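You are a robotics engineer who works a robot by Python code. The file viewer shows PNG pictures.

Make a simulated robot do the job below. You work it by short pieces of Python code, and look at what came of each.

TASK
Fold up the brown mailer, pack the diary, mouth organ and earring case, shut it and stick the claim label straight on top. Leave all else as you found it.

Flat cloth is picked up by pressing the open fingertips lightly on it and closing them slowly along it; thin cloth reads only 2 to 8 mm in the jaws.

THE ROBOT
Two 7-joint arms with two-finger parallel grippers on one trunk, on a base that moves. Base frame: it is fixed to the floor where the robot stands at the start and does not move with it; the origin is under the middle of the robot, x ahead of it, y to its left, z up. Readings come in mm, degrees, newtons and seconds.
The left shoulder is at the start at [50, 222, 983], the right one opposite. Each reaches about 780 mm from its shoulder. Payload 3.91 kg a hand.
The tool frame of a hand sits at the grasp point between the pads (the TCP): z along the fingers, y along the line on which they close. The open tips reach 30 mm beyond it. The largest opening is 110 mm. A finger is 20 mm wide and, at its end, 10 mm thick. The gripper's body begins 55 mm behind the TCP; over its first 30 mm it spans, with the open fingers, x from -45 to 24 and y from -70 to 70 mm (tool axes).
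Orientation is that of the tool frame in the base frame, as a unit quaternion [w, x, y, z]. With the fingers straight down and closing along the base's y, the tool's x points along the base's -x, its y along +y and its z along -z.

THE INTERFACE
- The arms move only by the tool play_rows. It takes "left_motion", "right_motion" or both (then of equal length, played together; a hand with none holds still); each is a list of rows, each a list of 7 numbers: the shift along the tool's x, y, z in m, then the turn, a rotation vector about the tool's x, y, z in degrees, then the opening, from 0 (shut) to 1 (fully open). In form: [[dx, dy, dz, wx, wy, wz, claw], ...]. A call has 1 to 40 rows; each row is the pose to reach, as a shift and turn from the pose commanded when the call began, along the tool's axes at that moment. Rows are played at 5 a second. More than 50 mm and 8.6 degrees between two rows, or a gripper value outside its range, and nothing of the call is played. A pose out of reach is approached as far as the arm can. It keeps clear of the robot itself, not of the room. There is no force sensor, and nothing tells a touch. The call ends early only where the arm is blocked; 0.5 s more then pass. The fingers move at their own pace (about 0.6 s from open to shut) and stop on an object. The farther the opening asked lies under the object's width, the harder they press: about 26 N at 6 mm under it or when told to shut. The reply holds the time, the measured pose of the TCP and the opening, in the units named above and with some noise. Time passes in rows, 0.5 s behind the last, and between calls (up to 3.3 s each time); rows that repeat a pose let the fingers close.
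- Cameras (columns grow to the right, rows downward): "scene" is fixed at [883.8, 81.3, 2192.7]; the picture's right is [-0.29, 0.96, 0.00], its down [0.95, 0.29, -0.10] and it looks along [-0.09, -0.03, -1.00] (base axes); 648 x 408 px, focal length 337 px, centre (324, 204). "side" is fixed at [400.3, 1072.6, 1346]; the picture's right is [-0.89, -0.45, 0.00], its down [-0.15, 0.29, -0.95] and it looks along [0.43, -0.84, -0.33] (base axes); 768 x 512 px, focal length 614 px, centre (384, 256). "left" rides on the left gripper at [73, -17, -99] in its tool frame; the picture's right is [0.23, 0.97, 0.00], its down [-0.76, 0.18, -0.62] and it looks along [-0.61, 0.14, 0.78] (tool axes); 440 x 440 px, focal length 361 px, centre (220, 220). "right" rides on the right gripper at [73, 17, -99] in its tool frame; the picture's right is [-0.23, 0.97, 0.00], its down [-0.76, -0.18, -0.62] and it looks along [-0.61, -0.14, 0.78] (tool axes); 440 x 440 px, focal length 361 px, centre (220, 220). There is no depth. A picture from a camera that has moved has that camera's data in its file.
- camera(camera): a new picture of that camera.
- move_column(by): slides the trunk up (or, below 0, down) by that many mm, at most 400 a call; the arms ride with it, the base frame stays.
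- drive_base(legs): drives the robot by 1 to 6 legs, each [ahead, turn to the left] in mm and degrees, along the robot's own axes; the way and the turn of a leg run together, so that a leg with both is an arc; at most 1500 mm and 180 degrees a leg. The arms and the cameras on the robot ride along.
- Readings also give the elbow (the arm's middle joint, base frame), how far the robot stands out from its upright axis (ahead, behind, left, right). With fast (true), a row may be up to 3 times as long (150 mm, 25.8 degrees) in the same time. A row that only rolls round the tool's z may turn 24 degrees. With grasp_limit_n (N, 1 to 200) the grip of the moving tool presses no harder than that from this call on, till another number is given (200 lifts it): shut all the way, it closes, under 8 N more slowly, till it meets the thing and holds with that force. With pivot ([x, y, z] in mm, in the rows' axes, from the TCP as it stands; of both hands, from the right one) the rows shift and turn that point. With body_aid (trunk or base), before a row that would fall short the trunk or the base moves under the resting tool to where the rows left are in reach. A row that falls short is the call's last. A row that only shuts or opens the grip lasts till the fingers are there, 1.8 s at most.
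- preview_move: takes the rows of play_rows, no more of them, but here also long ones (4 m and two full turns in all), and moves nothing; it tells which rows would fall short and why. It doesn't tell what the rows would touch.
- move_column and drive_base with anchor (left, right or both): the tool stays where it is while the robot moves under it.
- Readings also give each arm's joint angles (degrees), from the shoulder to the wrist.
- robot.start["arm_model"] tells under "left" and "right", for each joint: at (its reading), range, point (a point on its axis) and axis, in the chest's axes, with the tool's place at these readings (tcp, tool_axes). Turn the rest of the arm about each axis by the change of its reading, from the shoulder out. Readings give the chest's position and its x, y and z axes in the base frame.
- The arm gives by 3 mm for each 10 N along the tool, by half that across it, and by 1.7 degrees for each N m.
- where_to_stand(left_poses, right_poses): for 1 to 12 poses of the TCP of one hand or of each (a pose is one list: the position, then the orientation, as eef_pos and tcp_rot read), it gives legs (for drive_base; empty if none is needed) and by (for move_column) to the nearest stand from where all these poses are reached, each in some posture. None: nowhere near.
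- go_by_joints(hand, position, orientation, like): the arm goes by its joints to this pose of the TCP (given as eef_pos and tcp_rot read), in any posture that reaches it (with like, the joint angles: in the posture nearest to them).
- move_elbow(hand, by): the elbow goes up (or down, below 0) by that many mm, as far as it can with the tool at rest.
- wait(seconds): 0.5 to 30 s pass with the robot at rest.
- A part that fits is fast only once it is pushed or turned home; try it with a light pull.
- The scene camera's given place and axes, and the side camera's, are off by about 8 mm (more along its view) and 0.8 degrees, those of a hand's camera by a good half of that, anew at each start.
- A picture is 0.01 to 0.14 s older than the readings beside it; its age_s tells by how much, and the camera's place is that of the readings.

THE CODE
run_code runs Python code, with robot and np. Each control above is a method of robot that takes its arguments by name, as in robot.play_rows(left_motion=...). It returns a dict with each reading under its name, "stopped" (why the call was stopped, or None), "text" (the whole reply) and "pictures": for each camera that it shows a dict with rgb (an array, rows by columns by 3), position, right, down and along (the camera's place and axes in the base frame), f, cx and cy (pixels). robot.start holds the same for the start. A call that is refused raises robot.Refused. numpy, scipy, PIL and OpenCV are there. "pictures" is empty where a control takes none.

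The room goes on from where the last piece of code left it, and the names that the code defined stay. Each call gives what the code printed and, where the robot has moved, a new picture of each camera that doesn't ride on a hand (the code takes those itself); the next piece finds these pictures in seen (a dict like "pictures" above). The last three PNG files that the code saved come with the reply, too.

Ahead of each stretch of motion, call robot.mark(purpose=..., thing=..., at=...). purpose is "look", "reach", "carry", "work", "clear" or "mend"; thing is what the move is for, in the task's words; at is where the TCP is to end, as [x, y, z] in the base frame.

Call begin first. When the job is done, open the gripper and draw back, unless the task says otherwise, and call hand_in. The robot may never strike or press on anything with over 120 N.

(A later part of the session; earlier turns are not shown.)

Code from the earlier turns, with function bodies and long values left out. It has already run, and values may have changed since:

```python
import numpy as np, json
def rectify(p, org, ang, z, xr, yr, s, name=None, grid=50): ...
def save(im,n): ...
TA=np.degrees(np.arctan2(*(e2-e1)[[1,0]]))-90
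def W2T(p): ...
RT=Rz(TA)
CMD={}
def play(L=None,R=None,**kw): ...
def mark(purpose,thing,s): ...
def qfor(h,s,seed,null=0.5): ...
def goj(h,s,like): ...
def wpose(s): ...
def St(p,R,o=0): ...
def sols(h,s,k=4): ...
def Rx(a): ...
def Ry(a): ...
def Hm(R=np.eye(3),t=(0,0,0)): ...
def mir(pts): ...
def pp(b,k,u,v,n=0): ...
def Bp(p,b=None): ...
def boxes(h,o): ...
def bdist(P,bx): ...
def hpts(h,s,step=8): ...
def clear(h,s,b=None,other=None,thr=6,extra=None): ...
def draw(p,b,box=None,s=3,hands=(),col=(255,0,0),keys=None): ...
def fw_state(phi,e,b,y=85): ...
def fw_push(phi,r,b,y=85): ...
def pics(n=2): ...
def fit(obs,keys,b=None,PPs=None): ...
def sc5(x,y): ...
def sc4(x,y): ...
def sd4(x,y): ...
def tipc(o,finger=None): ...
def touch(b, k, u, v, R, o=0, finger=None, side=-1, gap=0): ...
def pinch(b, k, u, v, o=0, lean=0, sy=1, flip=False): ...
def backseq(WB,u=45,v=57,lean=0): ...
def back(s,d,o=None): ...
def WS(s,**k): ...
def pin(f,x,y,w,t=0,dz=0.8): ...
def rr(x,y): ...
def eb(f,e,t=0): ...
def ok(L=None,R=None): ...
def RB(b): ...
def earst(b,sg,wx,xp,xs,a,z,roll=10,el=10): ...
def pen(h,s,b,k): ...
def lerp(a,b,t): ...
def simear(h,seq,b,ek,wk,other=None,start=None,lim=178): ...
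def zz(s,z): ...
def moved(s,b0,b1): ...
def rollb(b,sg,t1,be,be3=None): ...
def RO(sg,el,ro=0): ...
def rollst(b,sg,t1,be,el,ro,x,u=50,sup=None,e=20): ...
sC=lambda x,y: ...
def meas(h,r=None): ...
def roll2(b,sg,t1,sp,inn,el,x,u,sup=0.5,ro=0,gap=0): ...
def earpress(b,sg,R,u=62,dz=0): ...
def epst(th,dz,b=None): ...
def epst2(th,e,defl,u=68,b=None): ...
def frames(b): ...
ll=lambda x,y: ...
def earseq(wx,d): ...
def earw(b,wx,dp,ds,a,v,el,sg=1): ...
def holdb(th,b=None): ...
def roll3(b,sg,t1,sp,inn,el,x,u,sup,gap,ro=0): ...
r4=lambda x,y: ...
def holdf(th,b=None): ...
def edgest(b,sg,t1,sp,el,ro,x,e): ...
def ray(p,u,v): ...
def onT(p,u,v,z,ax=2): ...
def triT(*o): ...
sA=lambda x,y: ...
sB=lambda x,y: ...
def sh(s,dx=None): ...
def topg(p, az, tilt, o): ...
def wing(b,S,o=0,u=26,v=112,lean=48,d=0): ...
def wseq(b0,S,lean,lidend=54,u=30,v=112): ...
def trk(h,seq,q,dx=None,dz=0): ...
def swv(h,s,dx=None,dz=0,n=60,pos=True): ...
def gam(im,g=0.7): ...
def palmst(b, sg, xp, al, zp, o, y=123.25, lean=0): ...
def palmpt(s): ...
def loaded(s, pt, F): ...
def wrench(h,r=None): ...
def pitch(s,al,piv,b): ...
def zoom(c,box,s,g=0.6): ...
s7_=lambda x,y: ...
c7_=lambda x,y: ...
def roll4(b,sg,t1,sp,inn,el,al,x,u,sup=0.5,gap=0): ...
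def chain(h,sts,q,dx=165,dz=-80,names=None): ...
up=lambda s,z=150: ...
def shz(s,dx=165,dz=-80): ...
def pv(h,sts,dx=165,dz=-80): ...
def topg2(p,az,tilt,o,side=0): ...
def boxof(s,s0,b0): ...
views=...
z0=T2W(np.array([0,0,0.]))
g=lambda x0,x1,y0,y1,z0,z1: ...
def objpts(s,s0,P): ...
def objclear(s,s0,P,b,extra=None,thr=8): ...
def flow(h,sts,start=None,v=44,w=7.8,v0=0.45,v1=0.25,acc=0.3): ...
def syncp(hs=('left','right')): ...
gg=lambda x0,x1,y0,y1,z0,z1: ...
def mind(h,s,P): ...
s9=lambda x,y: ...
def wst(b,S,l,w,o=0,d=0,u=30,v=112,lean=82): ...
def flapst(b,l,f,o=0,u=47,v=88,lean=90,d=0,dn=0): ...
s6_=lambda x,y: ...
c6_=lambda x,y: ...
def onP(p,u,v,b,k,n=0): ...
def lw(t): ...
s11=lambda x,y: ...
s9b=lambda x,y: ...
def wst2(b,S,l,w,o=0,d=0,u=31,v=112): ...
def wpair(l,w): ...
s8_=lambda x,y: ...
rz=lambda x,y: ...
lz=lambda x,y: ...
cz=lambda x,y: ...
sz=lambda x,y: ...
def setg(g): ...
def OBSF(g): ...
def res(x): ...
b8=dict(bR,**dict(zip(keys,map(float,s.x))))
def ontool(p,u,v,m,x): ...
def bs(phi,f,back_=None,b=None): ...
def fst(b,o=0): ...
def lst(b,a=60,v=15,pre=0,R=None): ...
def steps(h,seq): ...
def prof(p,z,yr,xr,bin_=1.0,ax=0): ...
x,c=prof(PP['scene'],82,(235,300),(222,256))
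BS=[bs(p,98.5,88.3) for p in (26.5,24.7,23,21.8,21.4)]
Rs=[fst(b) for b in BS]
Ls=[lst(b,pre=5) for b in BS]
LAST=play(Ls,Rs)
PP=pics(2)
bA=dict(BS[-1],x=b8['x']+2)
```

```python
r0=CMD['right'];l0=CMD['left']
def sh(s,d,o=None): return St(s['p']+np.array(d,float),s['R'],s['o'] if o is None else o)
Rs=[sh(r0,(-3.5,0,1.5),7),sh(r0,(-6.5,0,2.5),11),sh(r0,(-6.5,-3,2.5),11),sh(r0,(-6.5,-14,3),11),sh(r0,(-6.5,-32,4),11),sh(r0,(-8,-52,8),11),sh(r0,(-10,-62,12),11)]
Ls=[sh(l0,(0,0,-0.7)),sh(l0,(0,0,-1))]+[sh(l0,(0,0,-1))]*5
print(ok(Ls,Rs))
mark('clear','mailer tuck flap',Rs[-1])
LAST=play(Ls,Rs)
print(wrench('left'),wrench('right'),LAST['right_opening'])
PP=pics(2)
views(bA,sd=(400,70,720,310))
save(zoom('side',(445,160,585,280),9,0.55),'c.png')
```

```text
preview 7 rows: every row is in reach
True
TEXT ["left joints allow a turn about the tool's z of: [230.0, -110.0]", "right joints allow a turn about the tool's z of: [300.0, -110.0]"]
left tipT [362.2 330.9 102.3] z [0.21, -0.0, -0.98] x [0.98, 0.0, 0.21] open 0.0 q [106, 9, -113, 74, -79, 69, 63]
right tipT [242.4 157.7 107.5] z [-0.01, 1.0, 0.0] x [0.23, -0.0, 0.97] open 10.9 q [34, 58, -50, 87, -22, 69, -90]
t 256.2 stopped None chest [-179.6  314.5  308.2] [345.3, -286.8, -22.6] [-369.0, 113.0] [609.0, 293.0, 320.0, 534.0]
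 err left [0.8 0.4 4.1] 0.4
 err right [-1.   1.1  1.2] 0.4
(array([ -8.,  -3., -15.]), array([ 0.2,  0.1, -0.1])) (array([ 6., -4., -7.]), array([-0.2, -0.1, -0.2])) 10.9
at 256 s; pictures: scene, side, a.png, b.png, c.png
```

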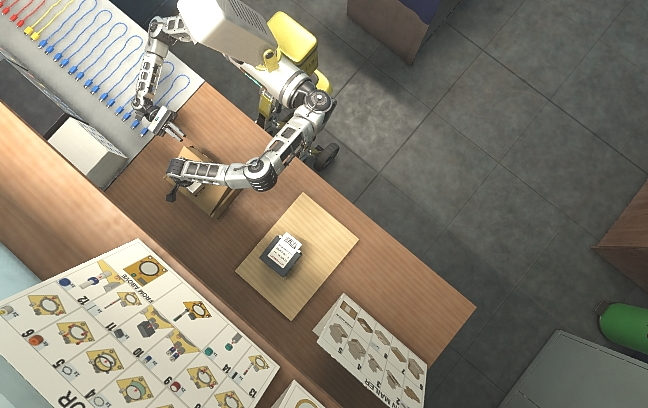

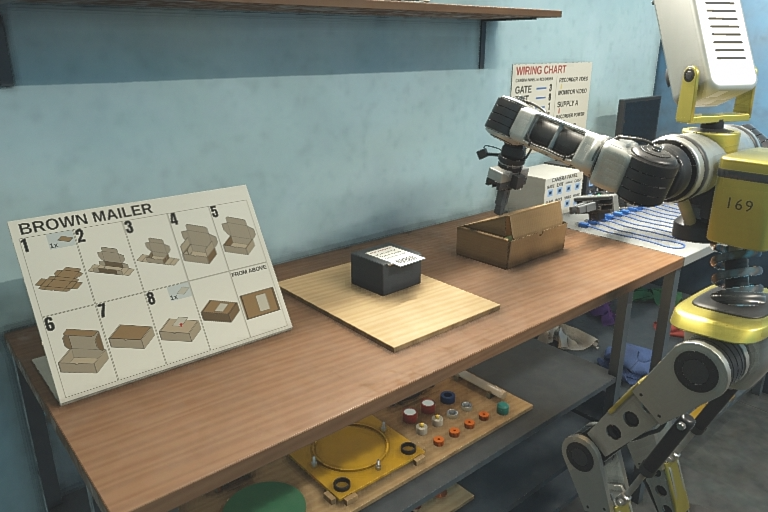

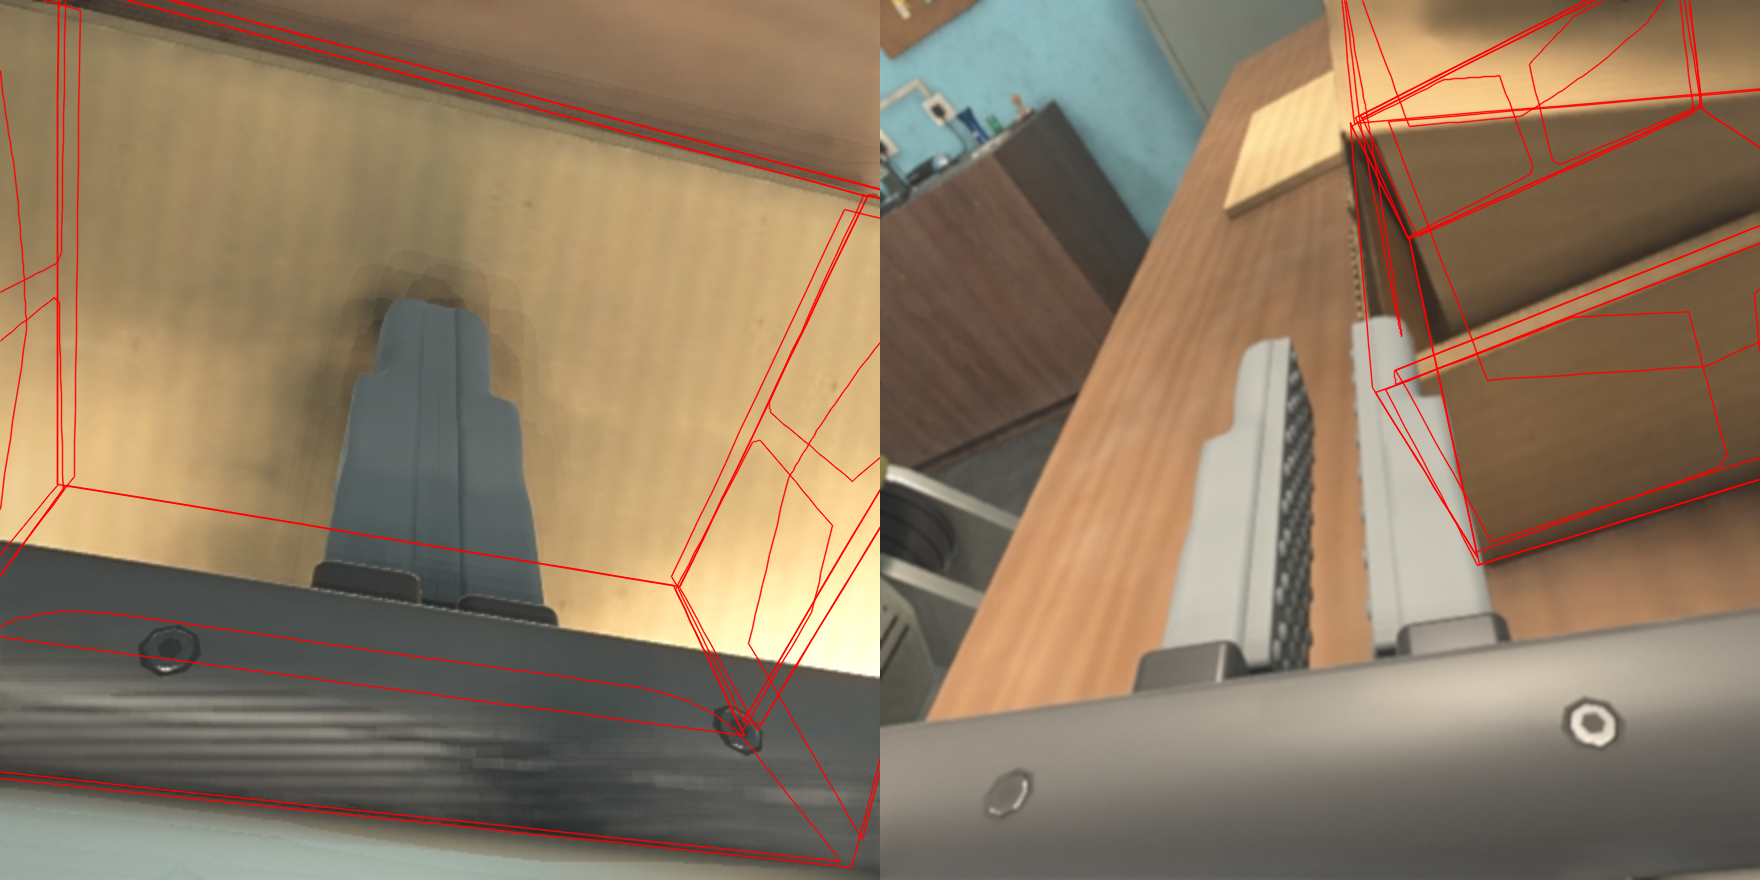

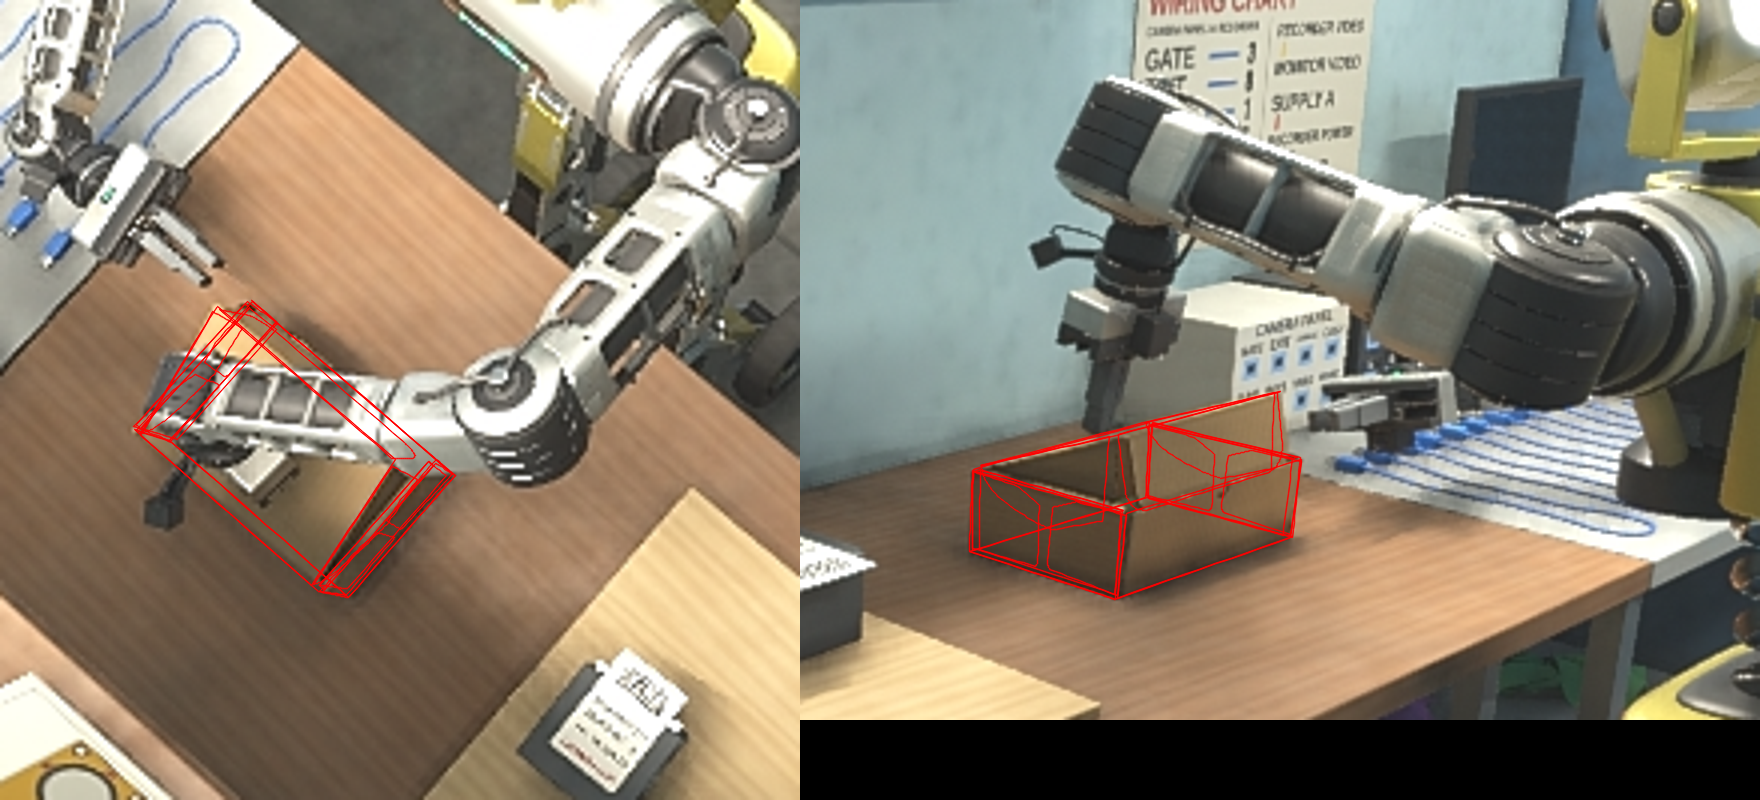

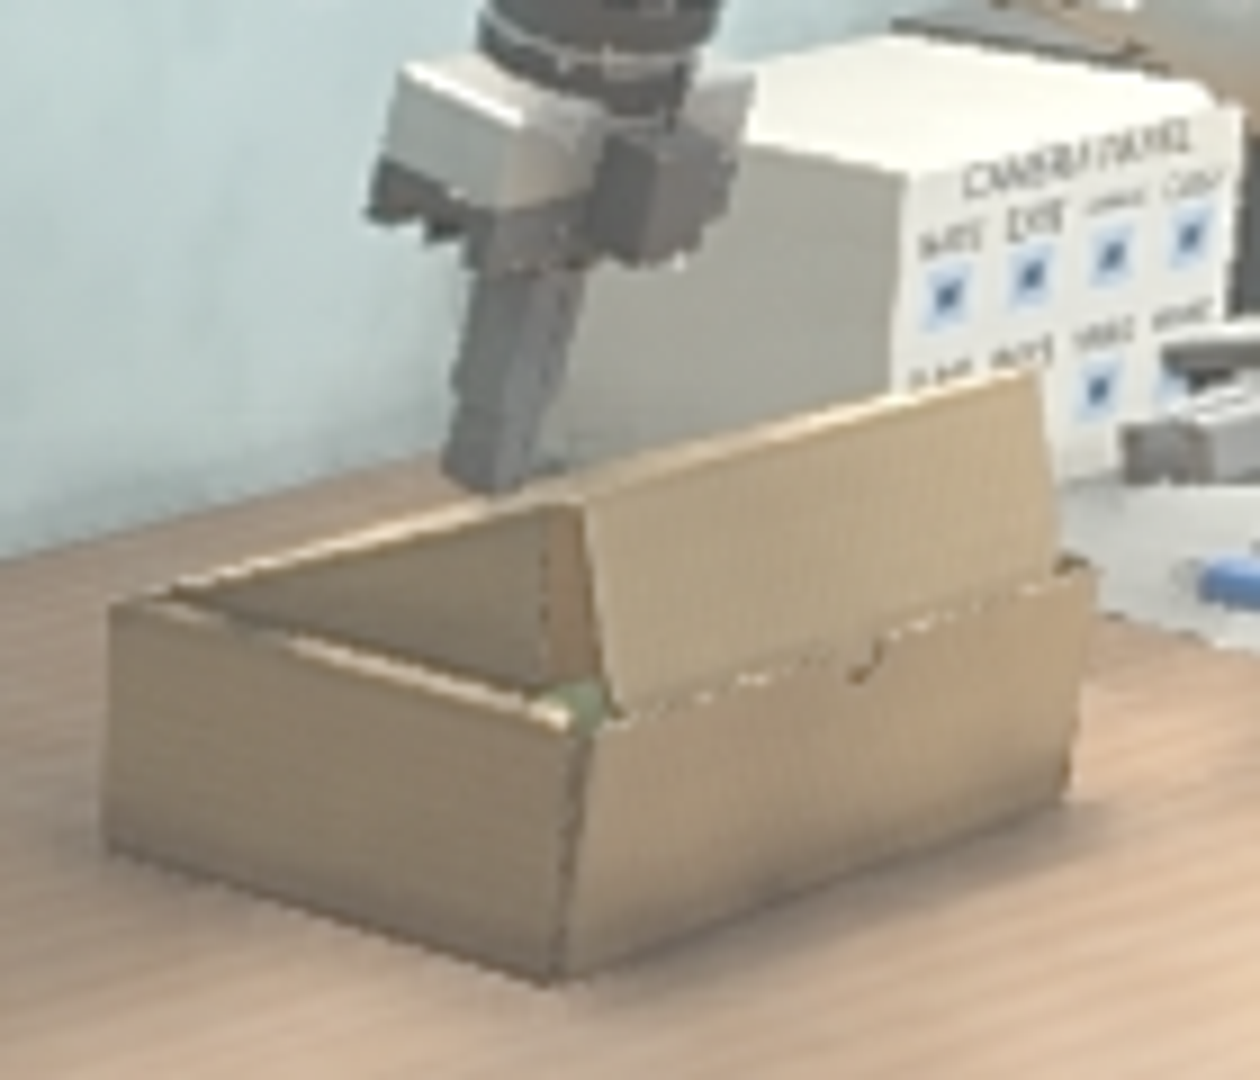

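```python
l0=CMD['left'];base=lst(bs(21.4,98,88.3))['p']
phs=[20,17.5,14.5,11.5,8.5,5.5,3,1,0]
Ls=[St(l0['p']+lst(bs(p,98,88.3))['p']-base+[0.5,0,-1.5*(i+1)/len(phs)],l0['R'],0) for i,p in enumerate(phs)]
print(Ls[-1]['p'],ok(Ls))
mark('work','mailer lid',Ls[-1])
LAST=play(Ls)
print(wrench('left'))
PP=pics(2);bA=bs(0,90,90)
views(bA,sd=(400,70,720,310))
save(zoom('side',(445,160,585,280),9,0.55),'c.png')
```

```text
preview 9 rows: every row is in reach
[357.2 330.5  74.8] True
TEXT ["left joints allow a turn about the tool's z of: [230.0, -110.0]"]
left tipT [356.9 328.2  80.3] z [0.21, -0.01, -0.98] x [0.98, 0.0, 0.21] open 0.0 q [104, 9, -114, 76, -81, 67, 65]
right tipT [242.2 157.6 108.1] z [-0.01, 1.0, 0.01] x [0.22, -0.0, 0.97] open 10.9 q [34, 58, -50, 87, -22, 69, -90]
t 258.1 stopped None chest [-179.7  314.5  308.3] [345.3, -286.8, -22.6] [-369.0, 113.0] [605.0, 293.0, 320.0, 534.0]
 err left [-0.4 -2.3  5.4] 0.5
(array([ -1.,  14., -19.]), array([ 0.2,  0.1, -0.1]))
at 258 s; pictures: scene, side, a.png, b.png, c.png
```

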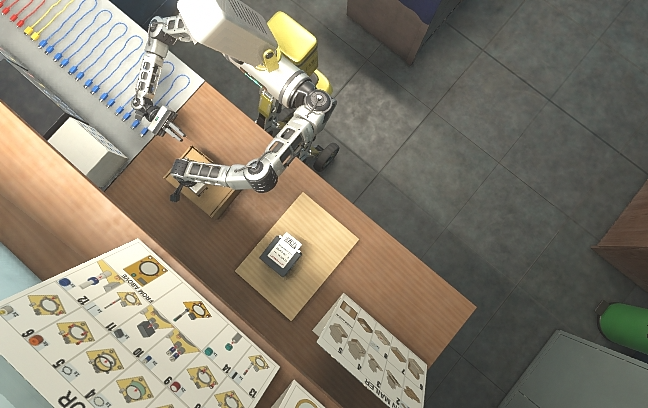

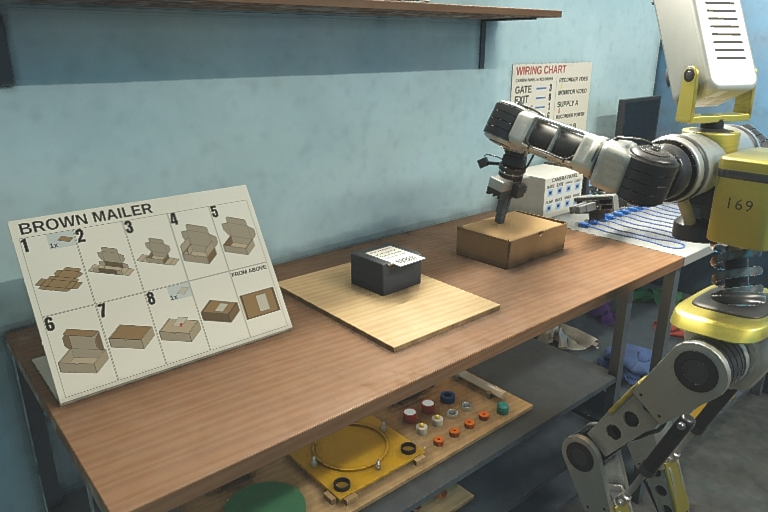

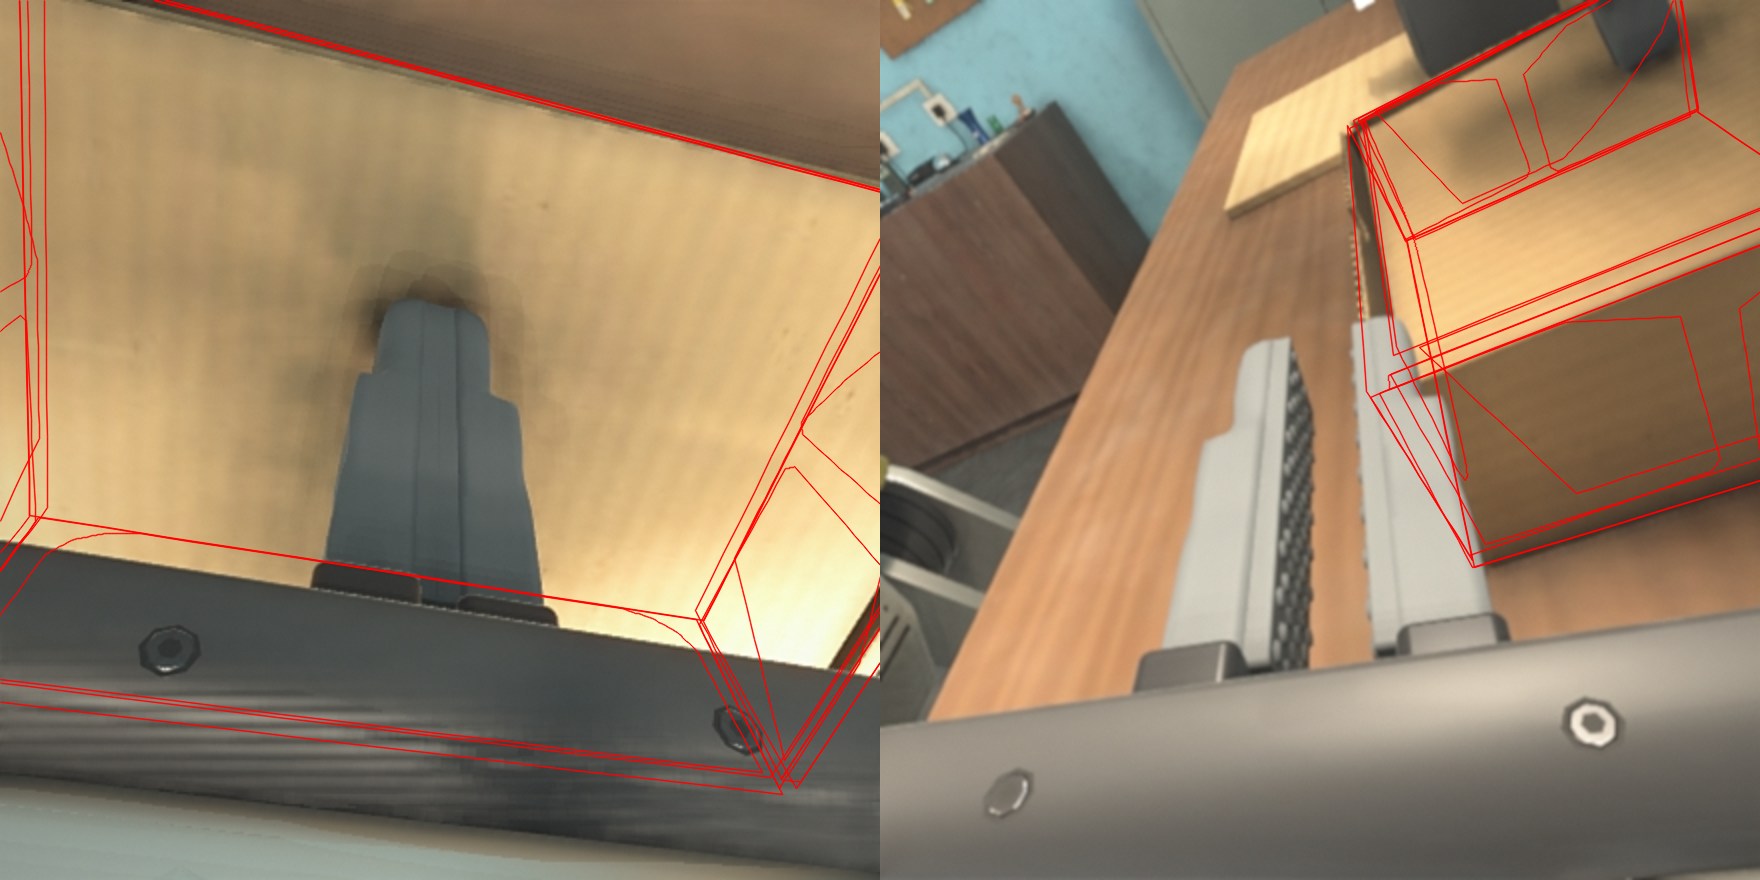

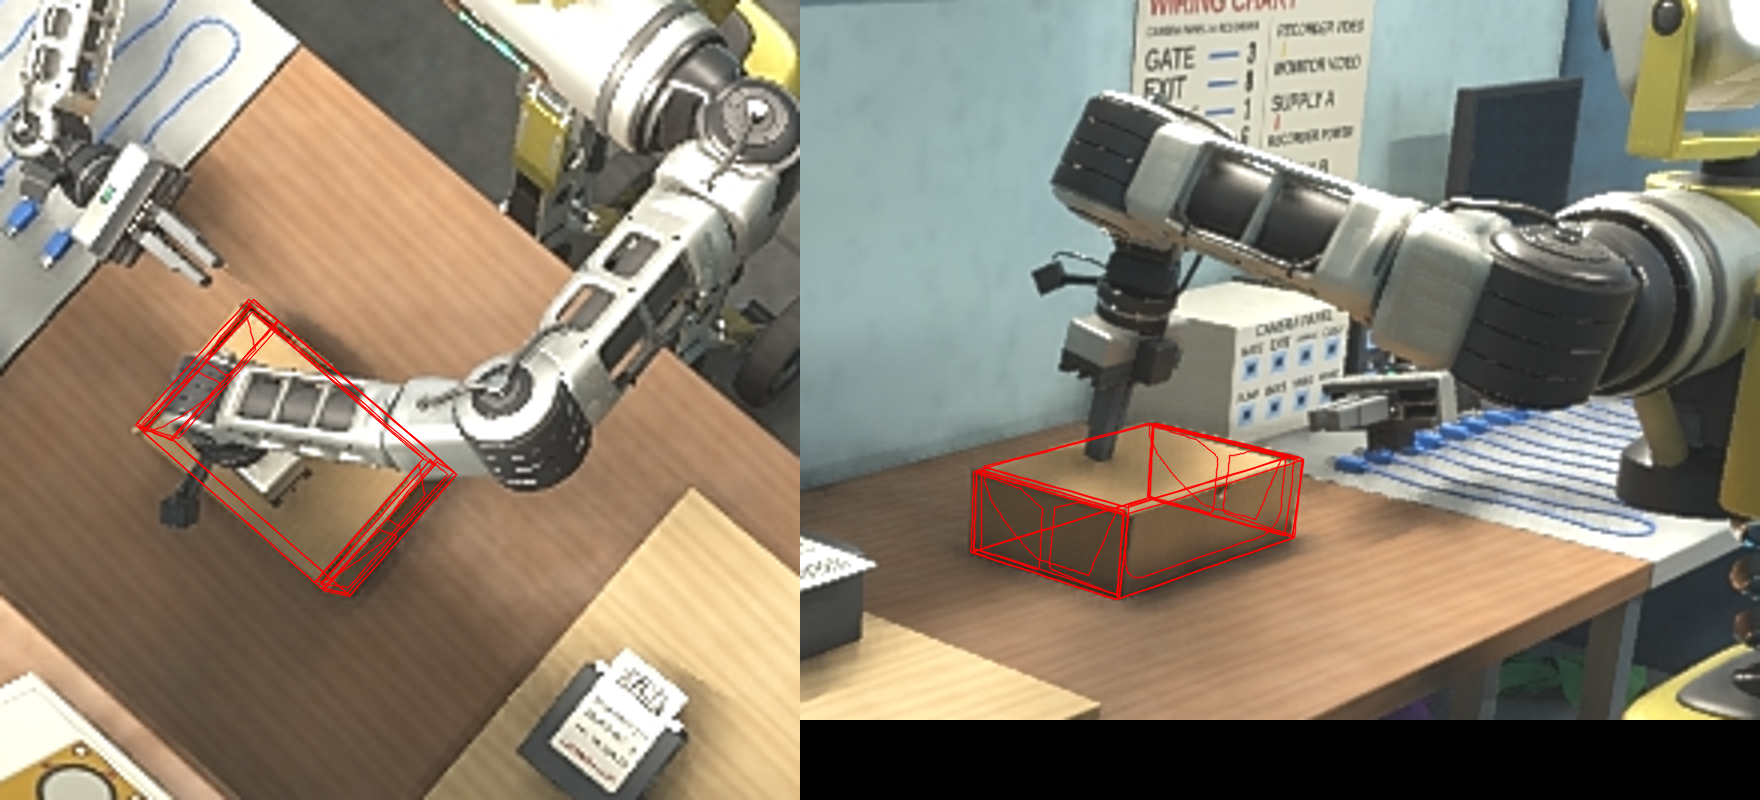

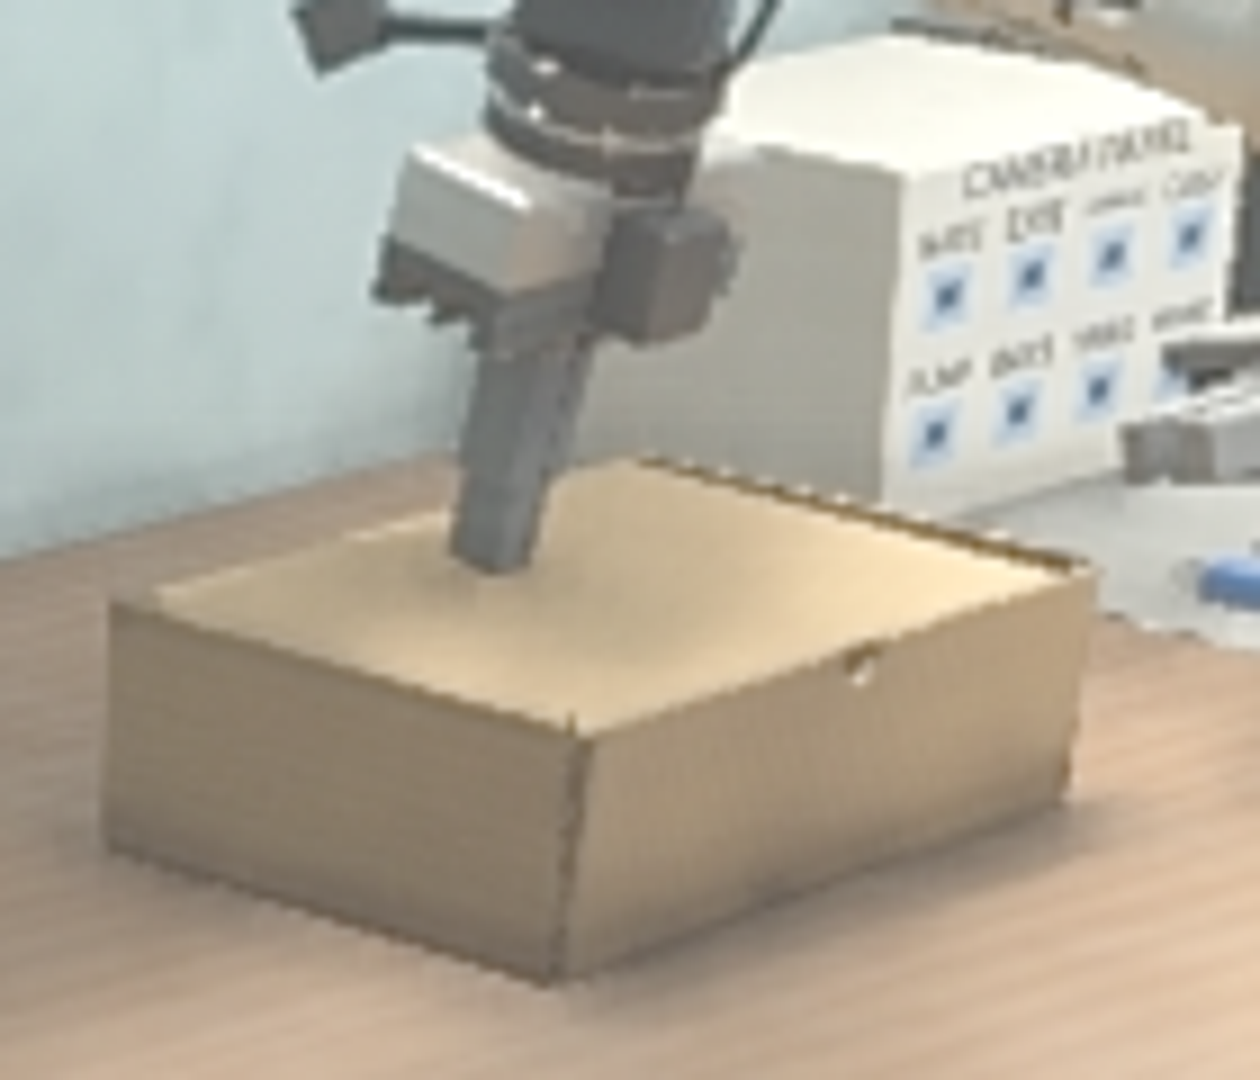

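```python
l0=CMD['left']
Ls=[sh(l0,(0,-1,-2)),sh(l0,(0,-1,-2.5))]
mark('work','mailer lid',Ls[-1])
LAST=play(Ls);print(wrench('left'))
l0=CMD['left']
Ls=[sh(l0,(0,-0.5,4)),sh(l0,(0,-0.5,9)),sh(l0,(0,0,15)),sh(l0,(0,0,21))]
mark('clear','mailer lid',Ls[-1])
LAST=play(Ls);print(wrench('left'))
PP=pics(2)
views(bA,sd=(400,70,720,310))
save(zoom('side',(445,160,585,280),9,0.55),'c.png')
```

```text
TEXT ["left joints allow a turn about the tool's z of: [230.0, -110.0]"]
left tipT [356.9 328.3  80.2] z [0.21, -0.0, -0.98] x [0.98, 0.01, 0.21] open 0.0 q [104, 9, -114, 76, -81, 67, 65]
right tipT [241.1 158.4 107.3] z [-0.01, 1.0, 0.0] x [0.22, -0.0, 0.97] open 10.9 q [34, 58, -50, 87, -22, 69, -90]
t 258.6 stopped None chest [-180.2  314.7  308.3] [345.3, -286.7, -22.6] [-369.0, 113.0] [605.0, 293.0, 320.0, 534.0]
 err left [-0.3 -1.2  7.9] 0.5
(array([ -3.,   7., -27.]), array([ 0.2,  0.1, -0.2]))
TEXT ["left joints allow a turn about the tool's z of: [230.0, -110.0]"]
left tipT [357.1 329.1  92.9] z [0.21, -0.0, -0.98] x [0.98, 0.01, 0.21] open 0.0 q [105, 9, -114, 76, -80, 69, 64]
right tipT [243.2 157.2 106.9] z [-0.01, 1.0, 0.0] x [0.23, -0.0, 0.97] open 10.9 q [34, 58, -50, 87, -22, 69, -90]
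t 259.8 stopped None chest [-178.4  312.8  309.2] [345.3, -286.8, -22.6] [-369.0, 113.0] [605.0, 293.0, 320.0, 534.0]
 err left [-0.2 -0.4 -0.4] 0.4
(array([1., 2., 1.]), array([ 0.1, -0.1, -0.2]))
at 260 s; pictures: scene, side, a.png, b.png, c.png
```

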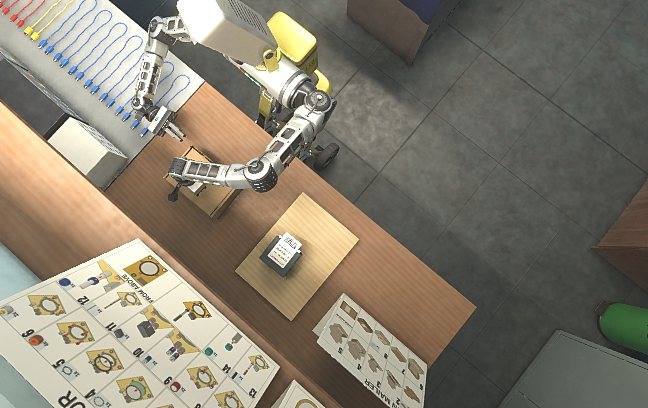

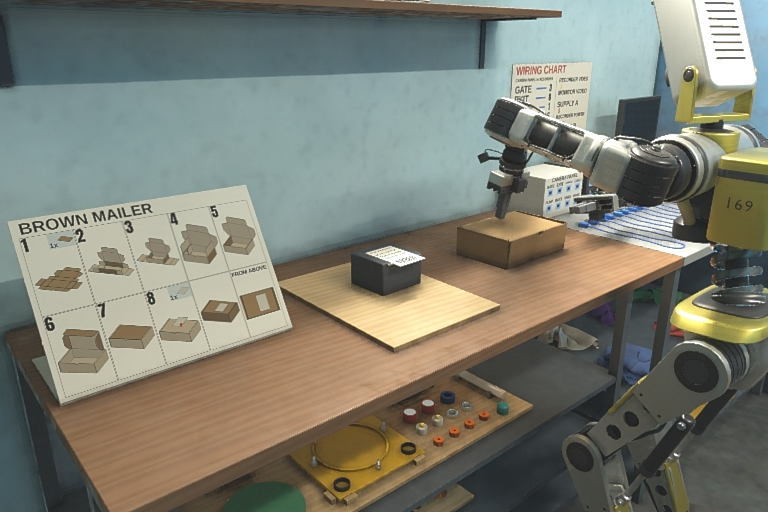

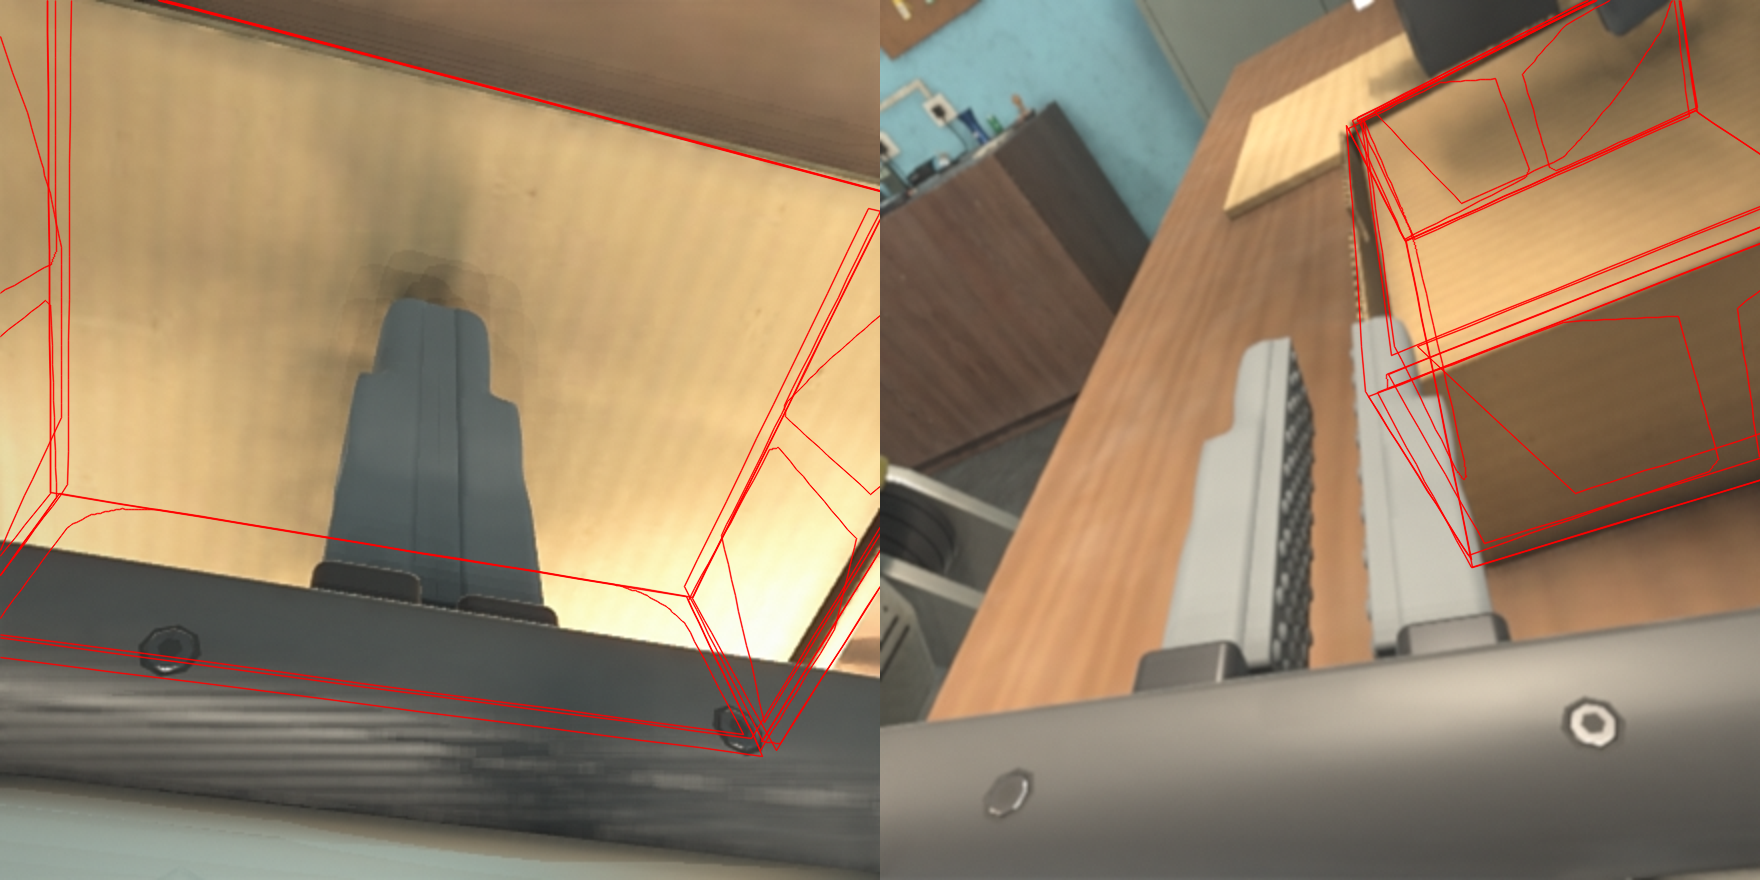

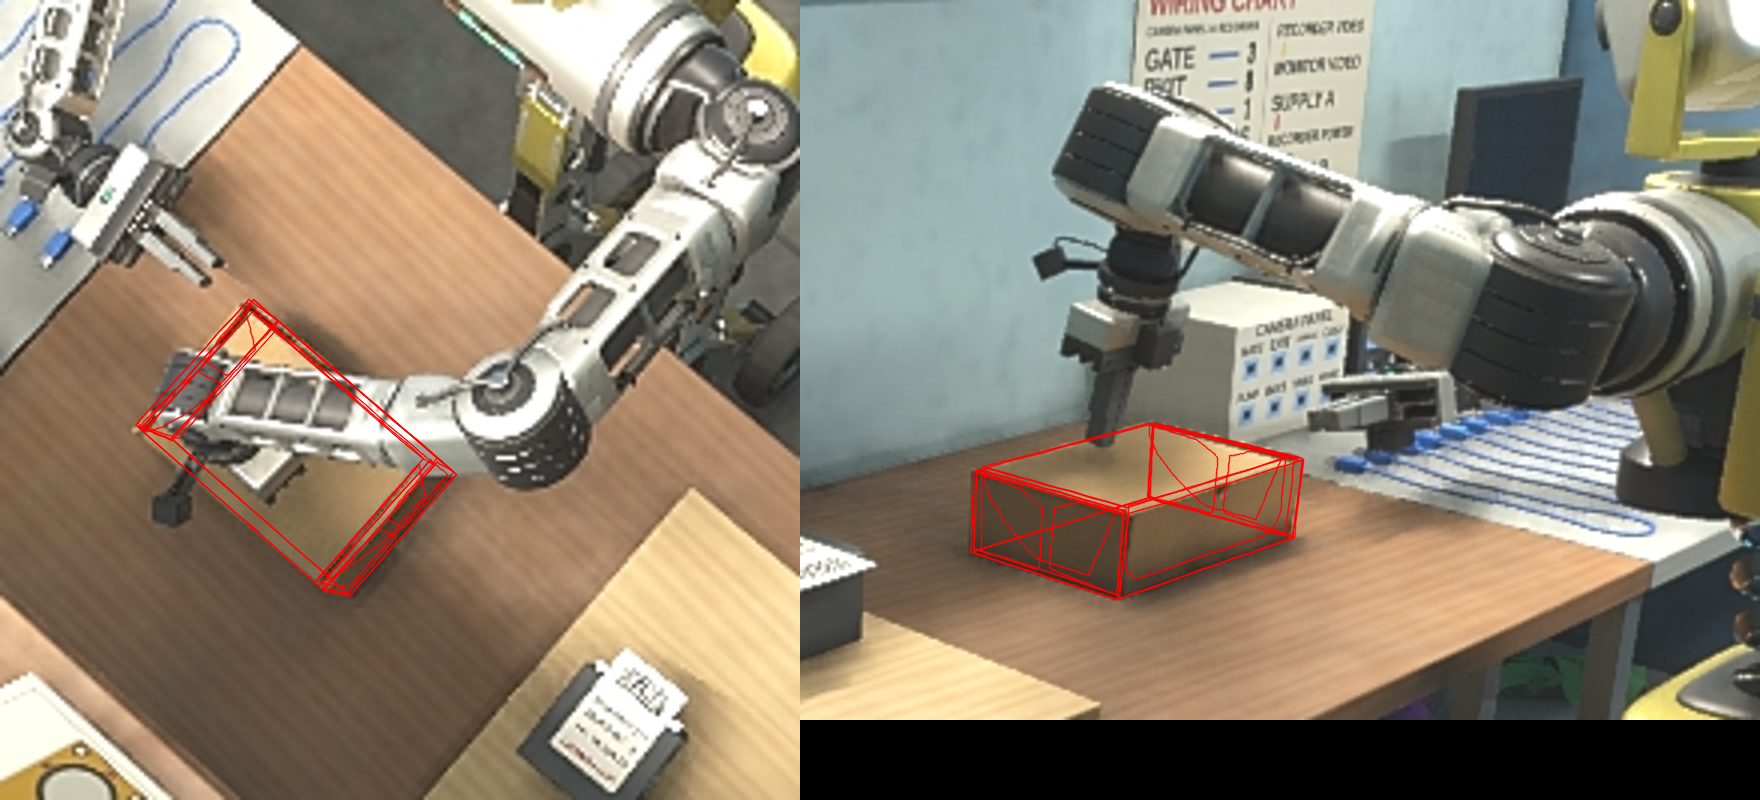

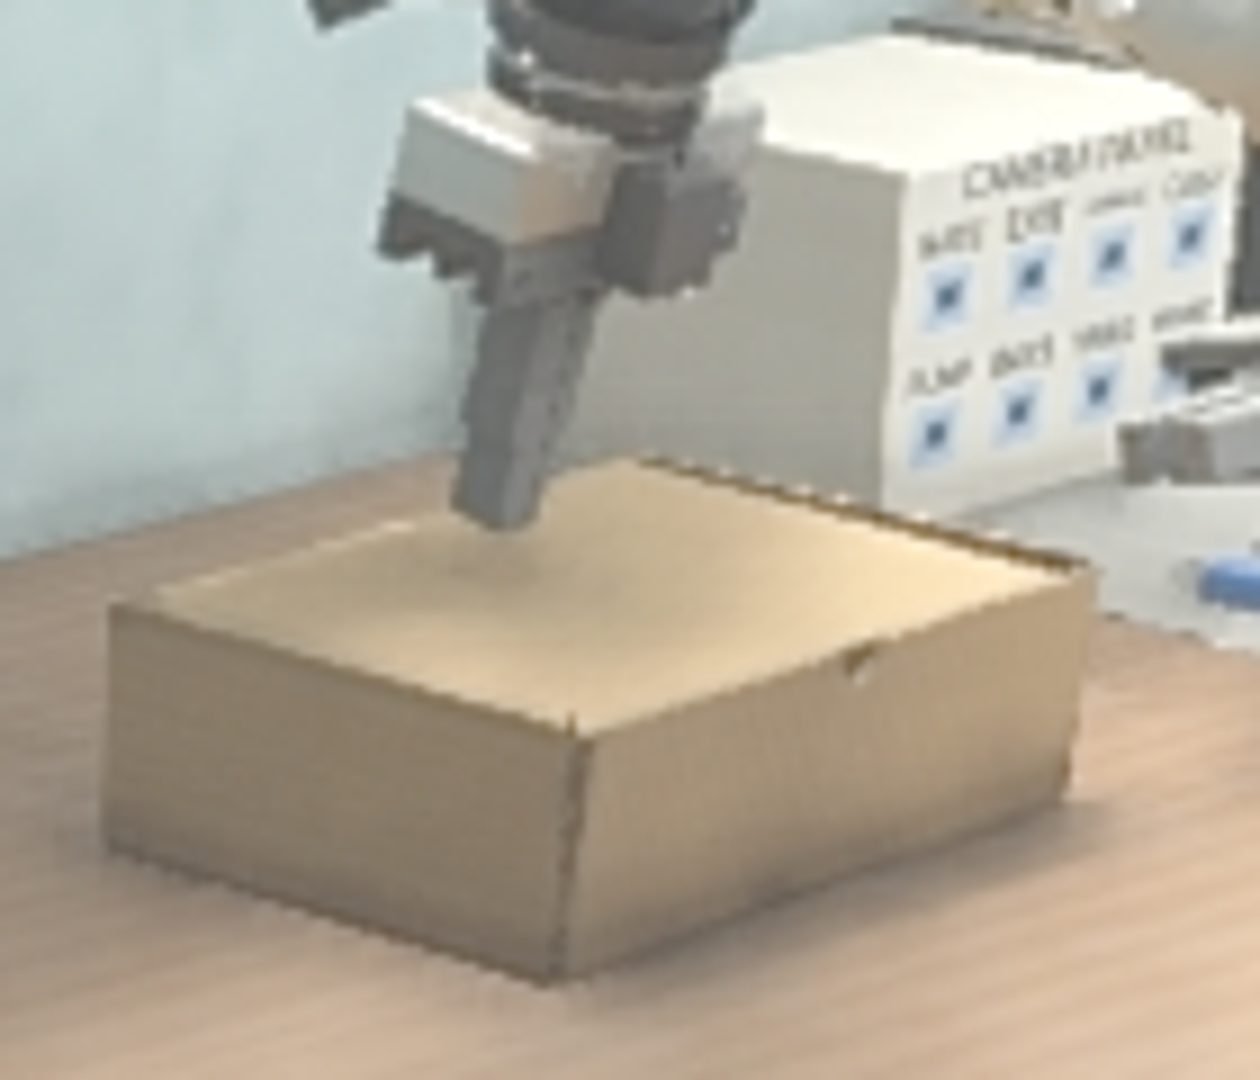

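```python
PP=pics(4)
save(zoom('side',(335,230,445,305),12,0.7),'a.png')
save(zoom('side',(140,255,300,365),10,0.9),'b.png')
im=rectify(PP['scene'],z0[:2],TA,z0[2]+85,(220,440),(640,850),5)
save(im,'c.png')
```

```text
at 260 s; pictures: a.png, b.png, c.png
```

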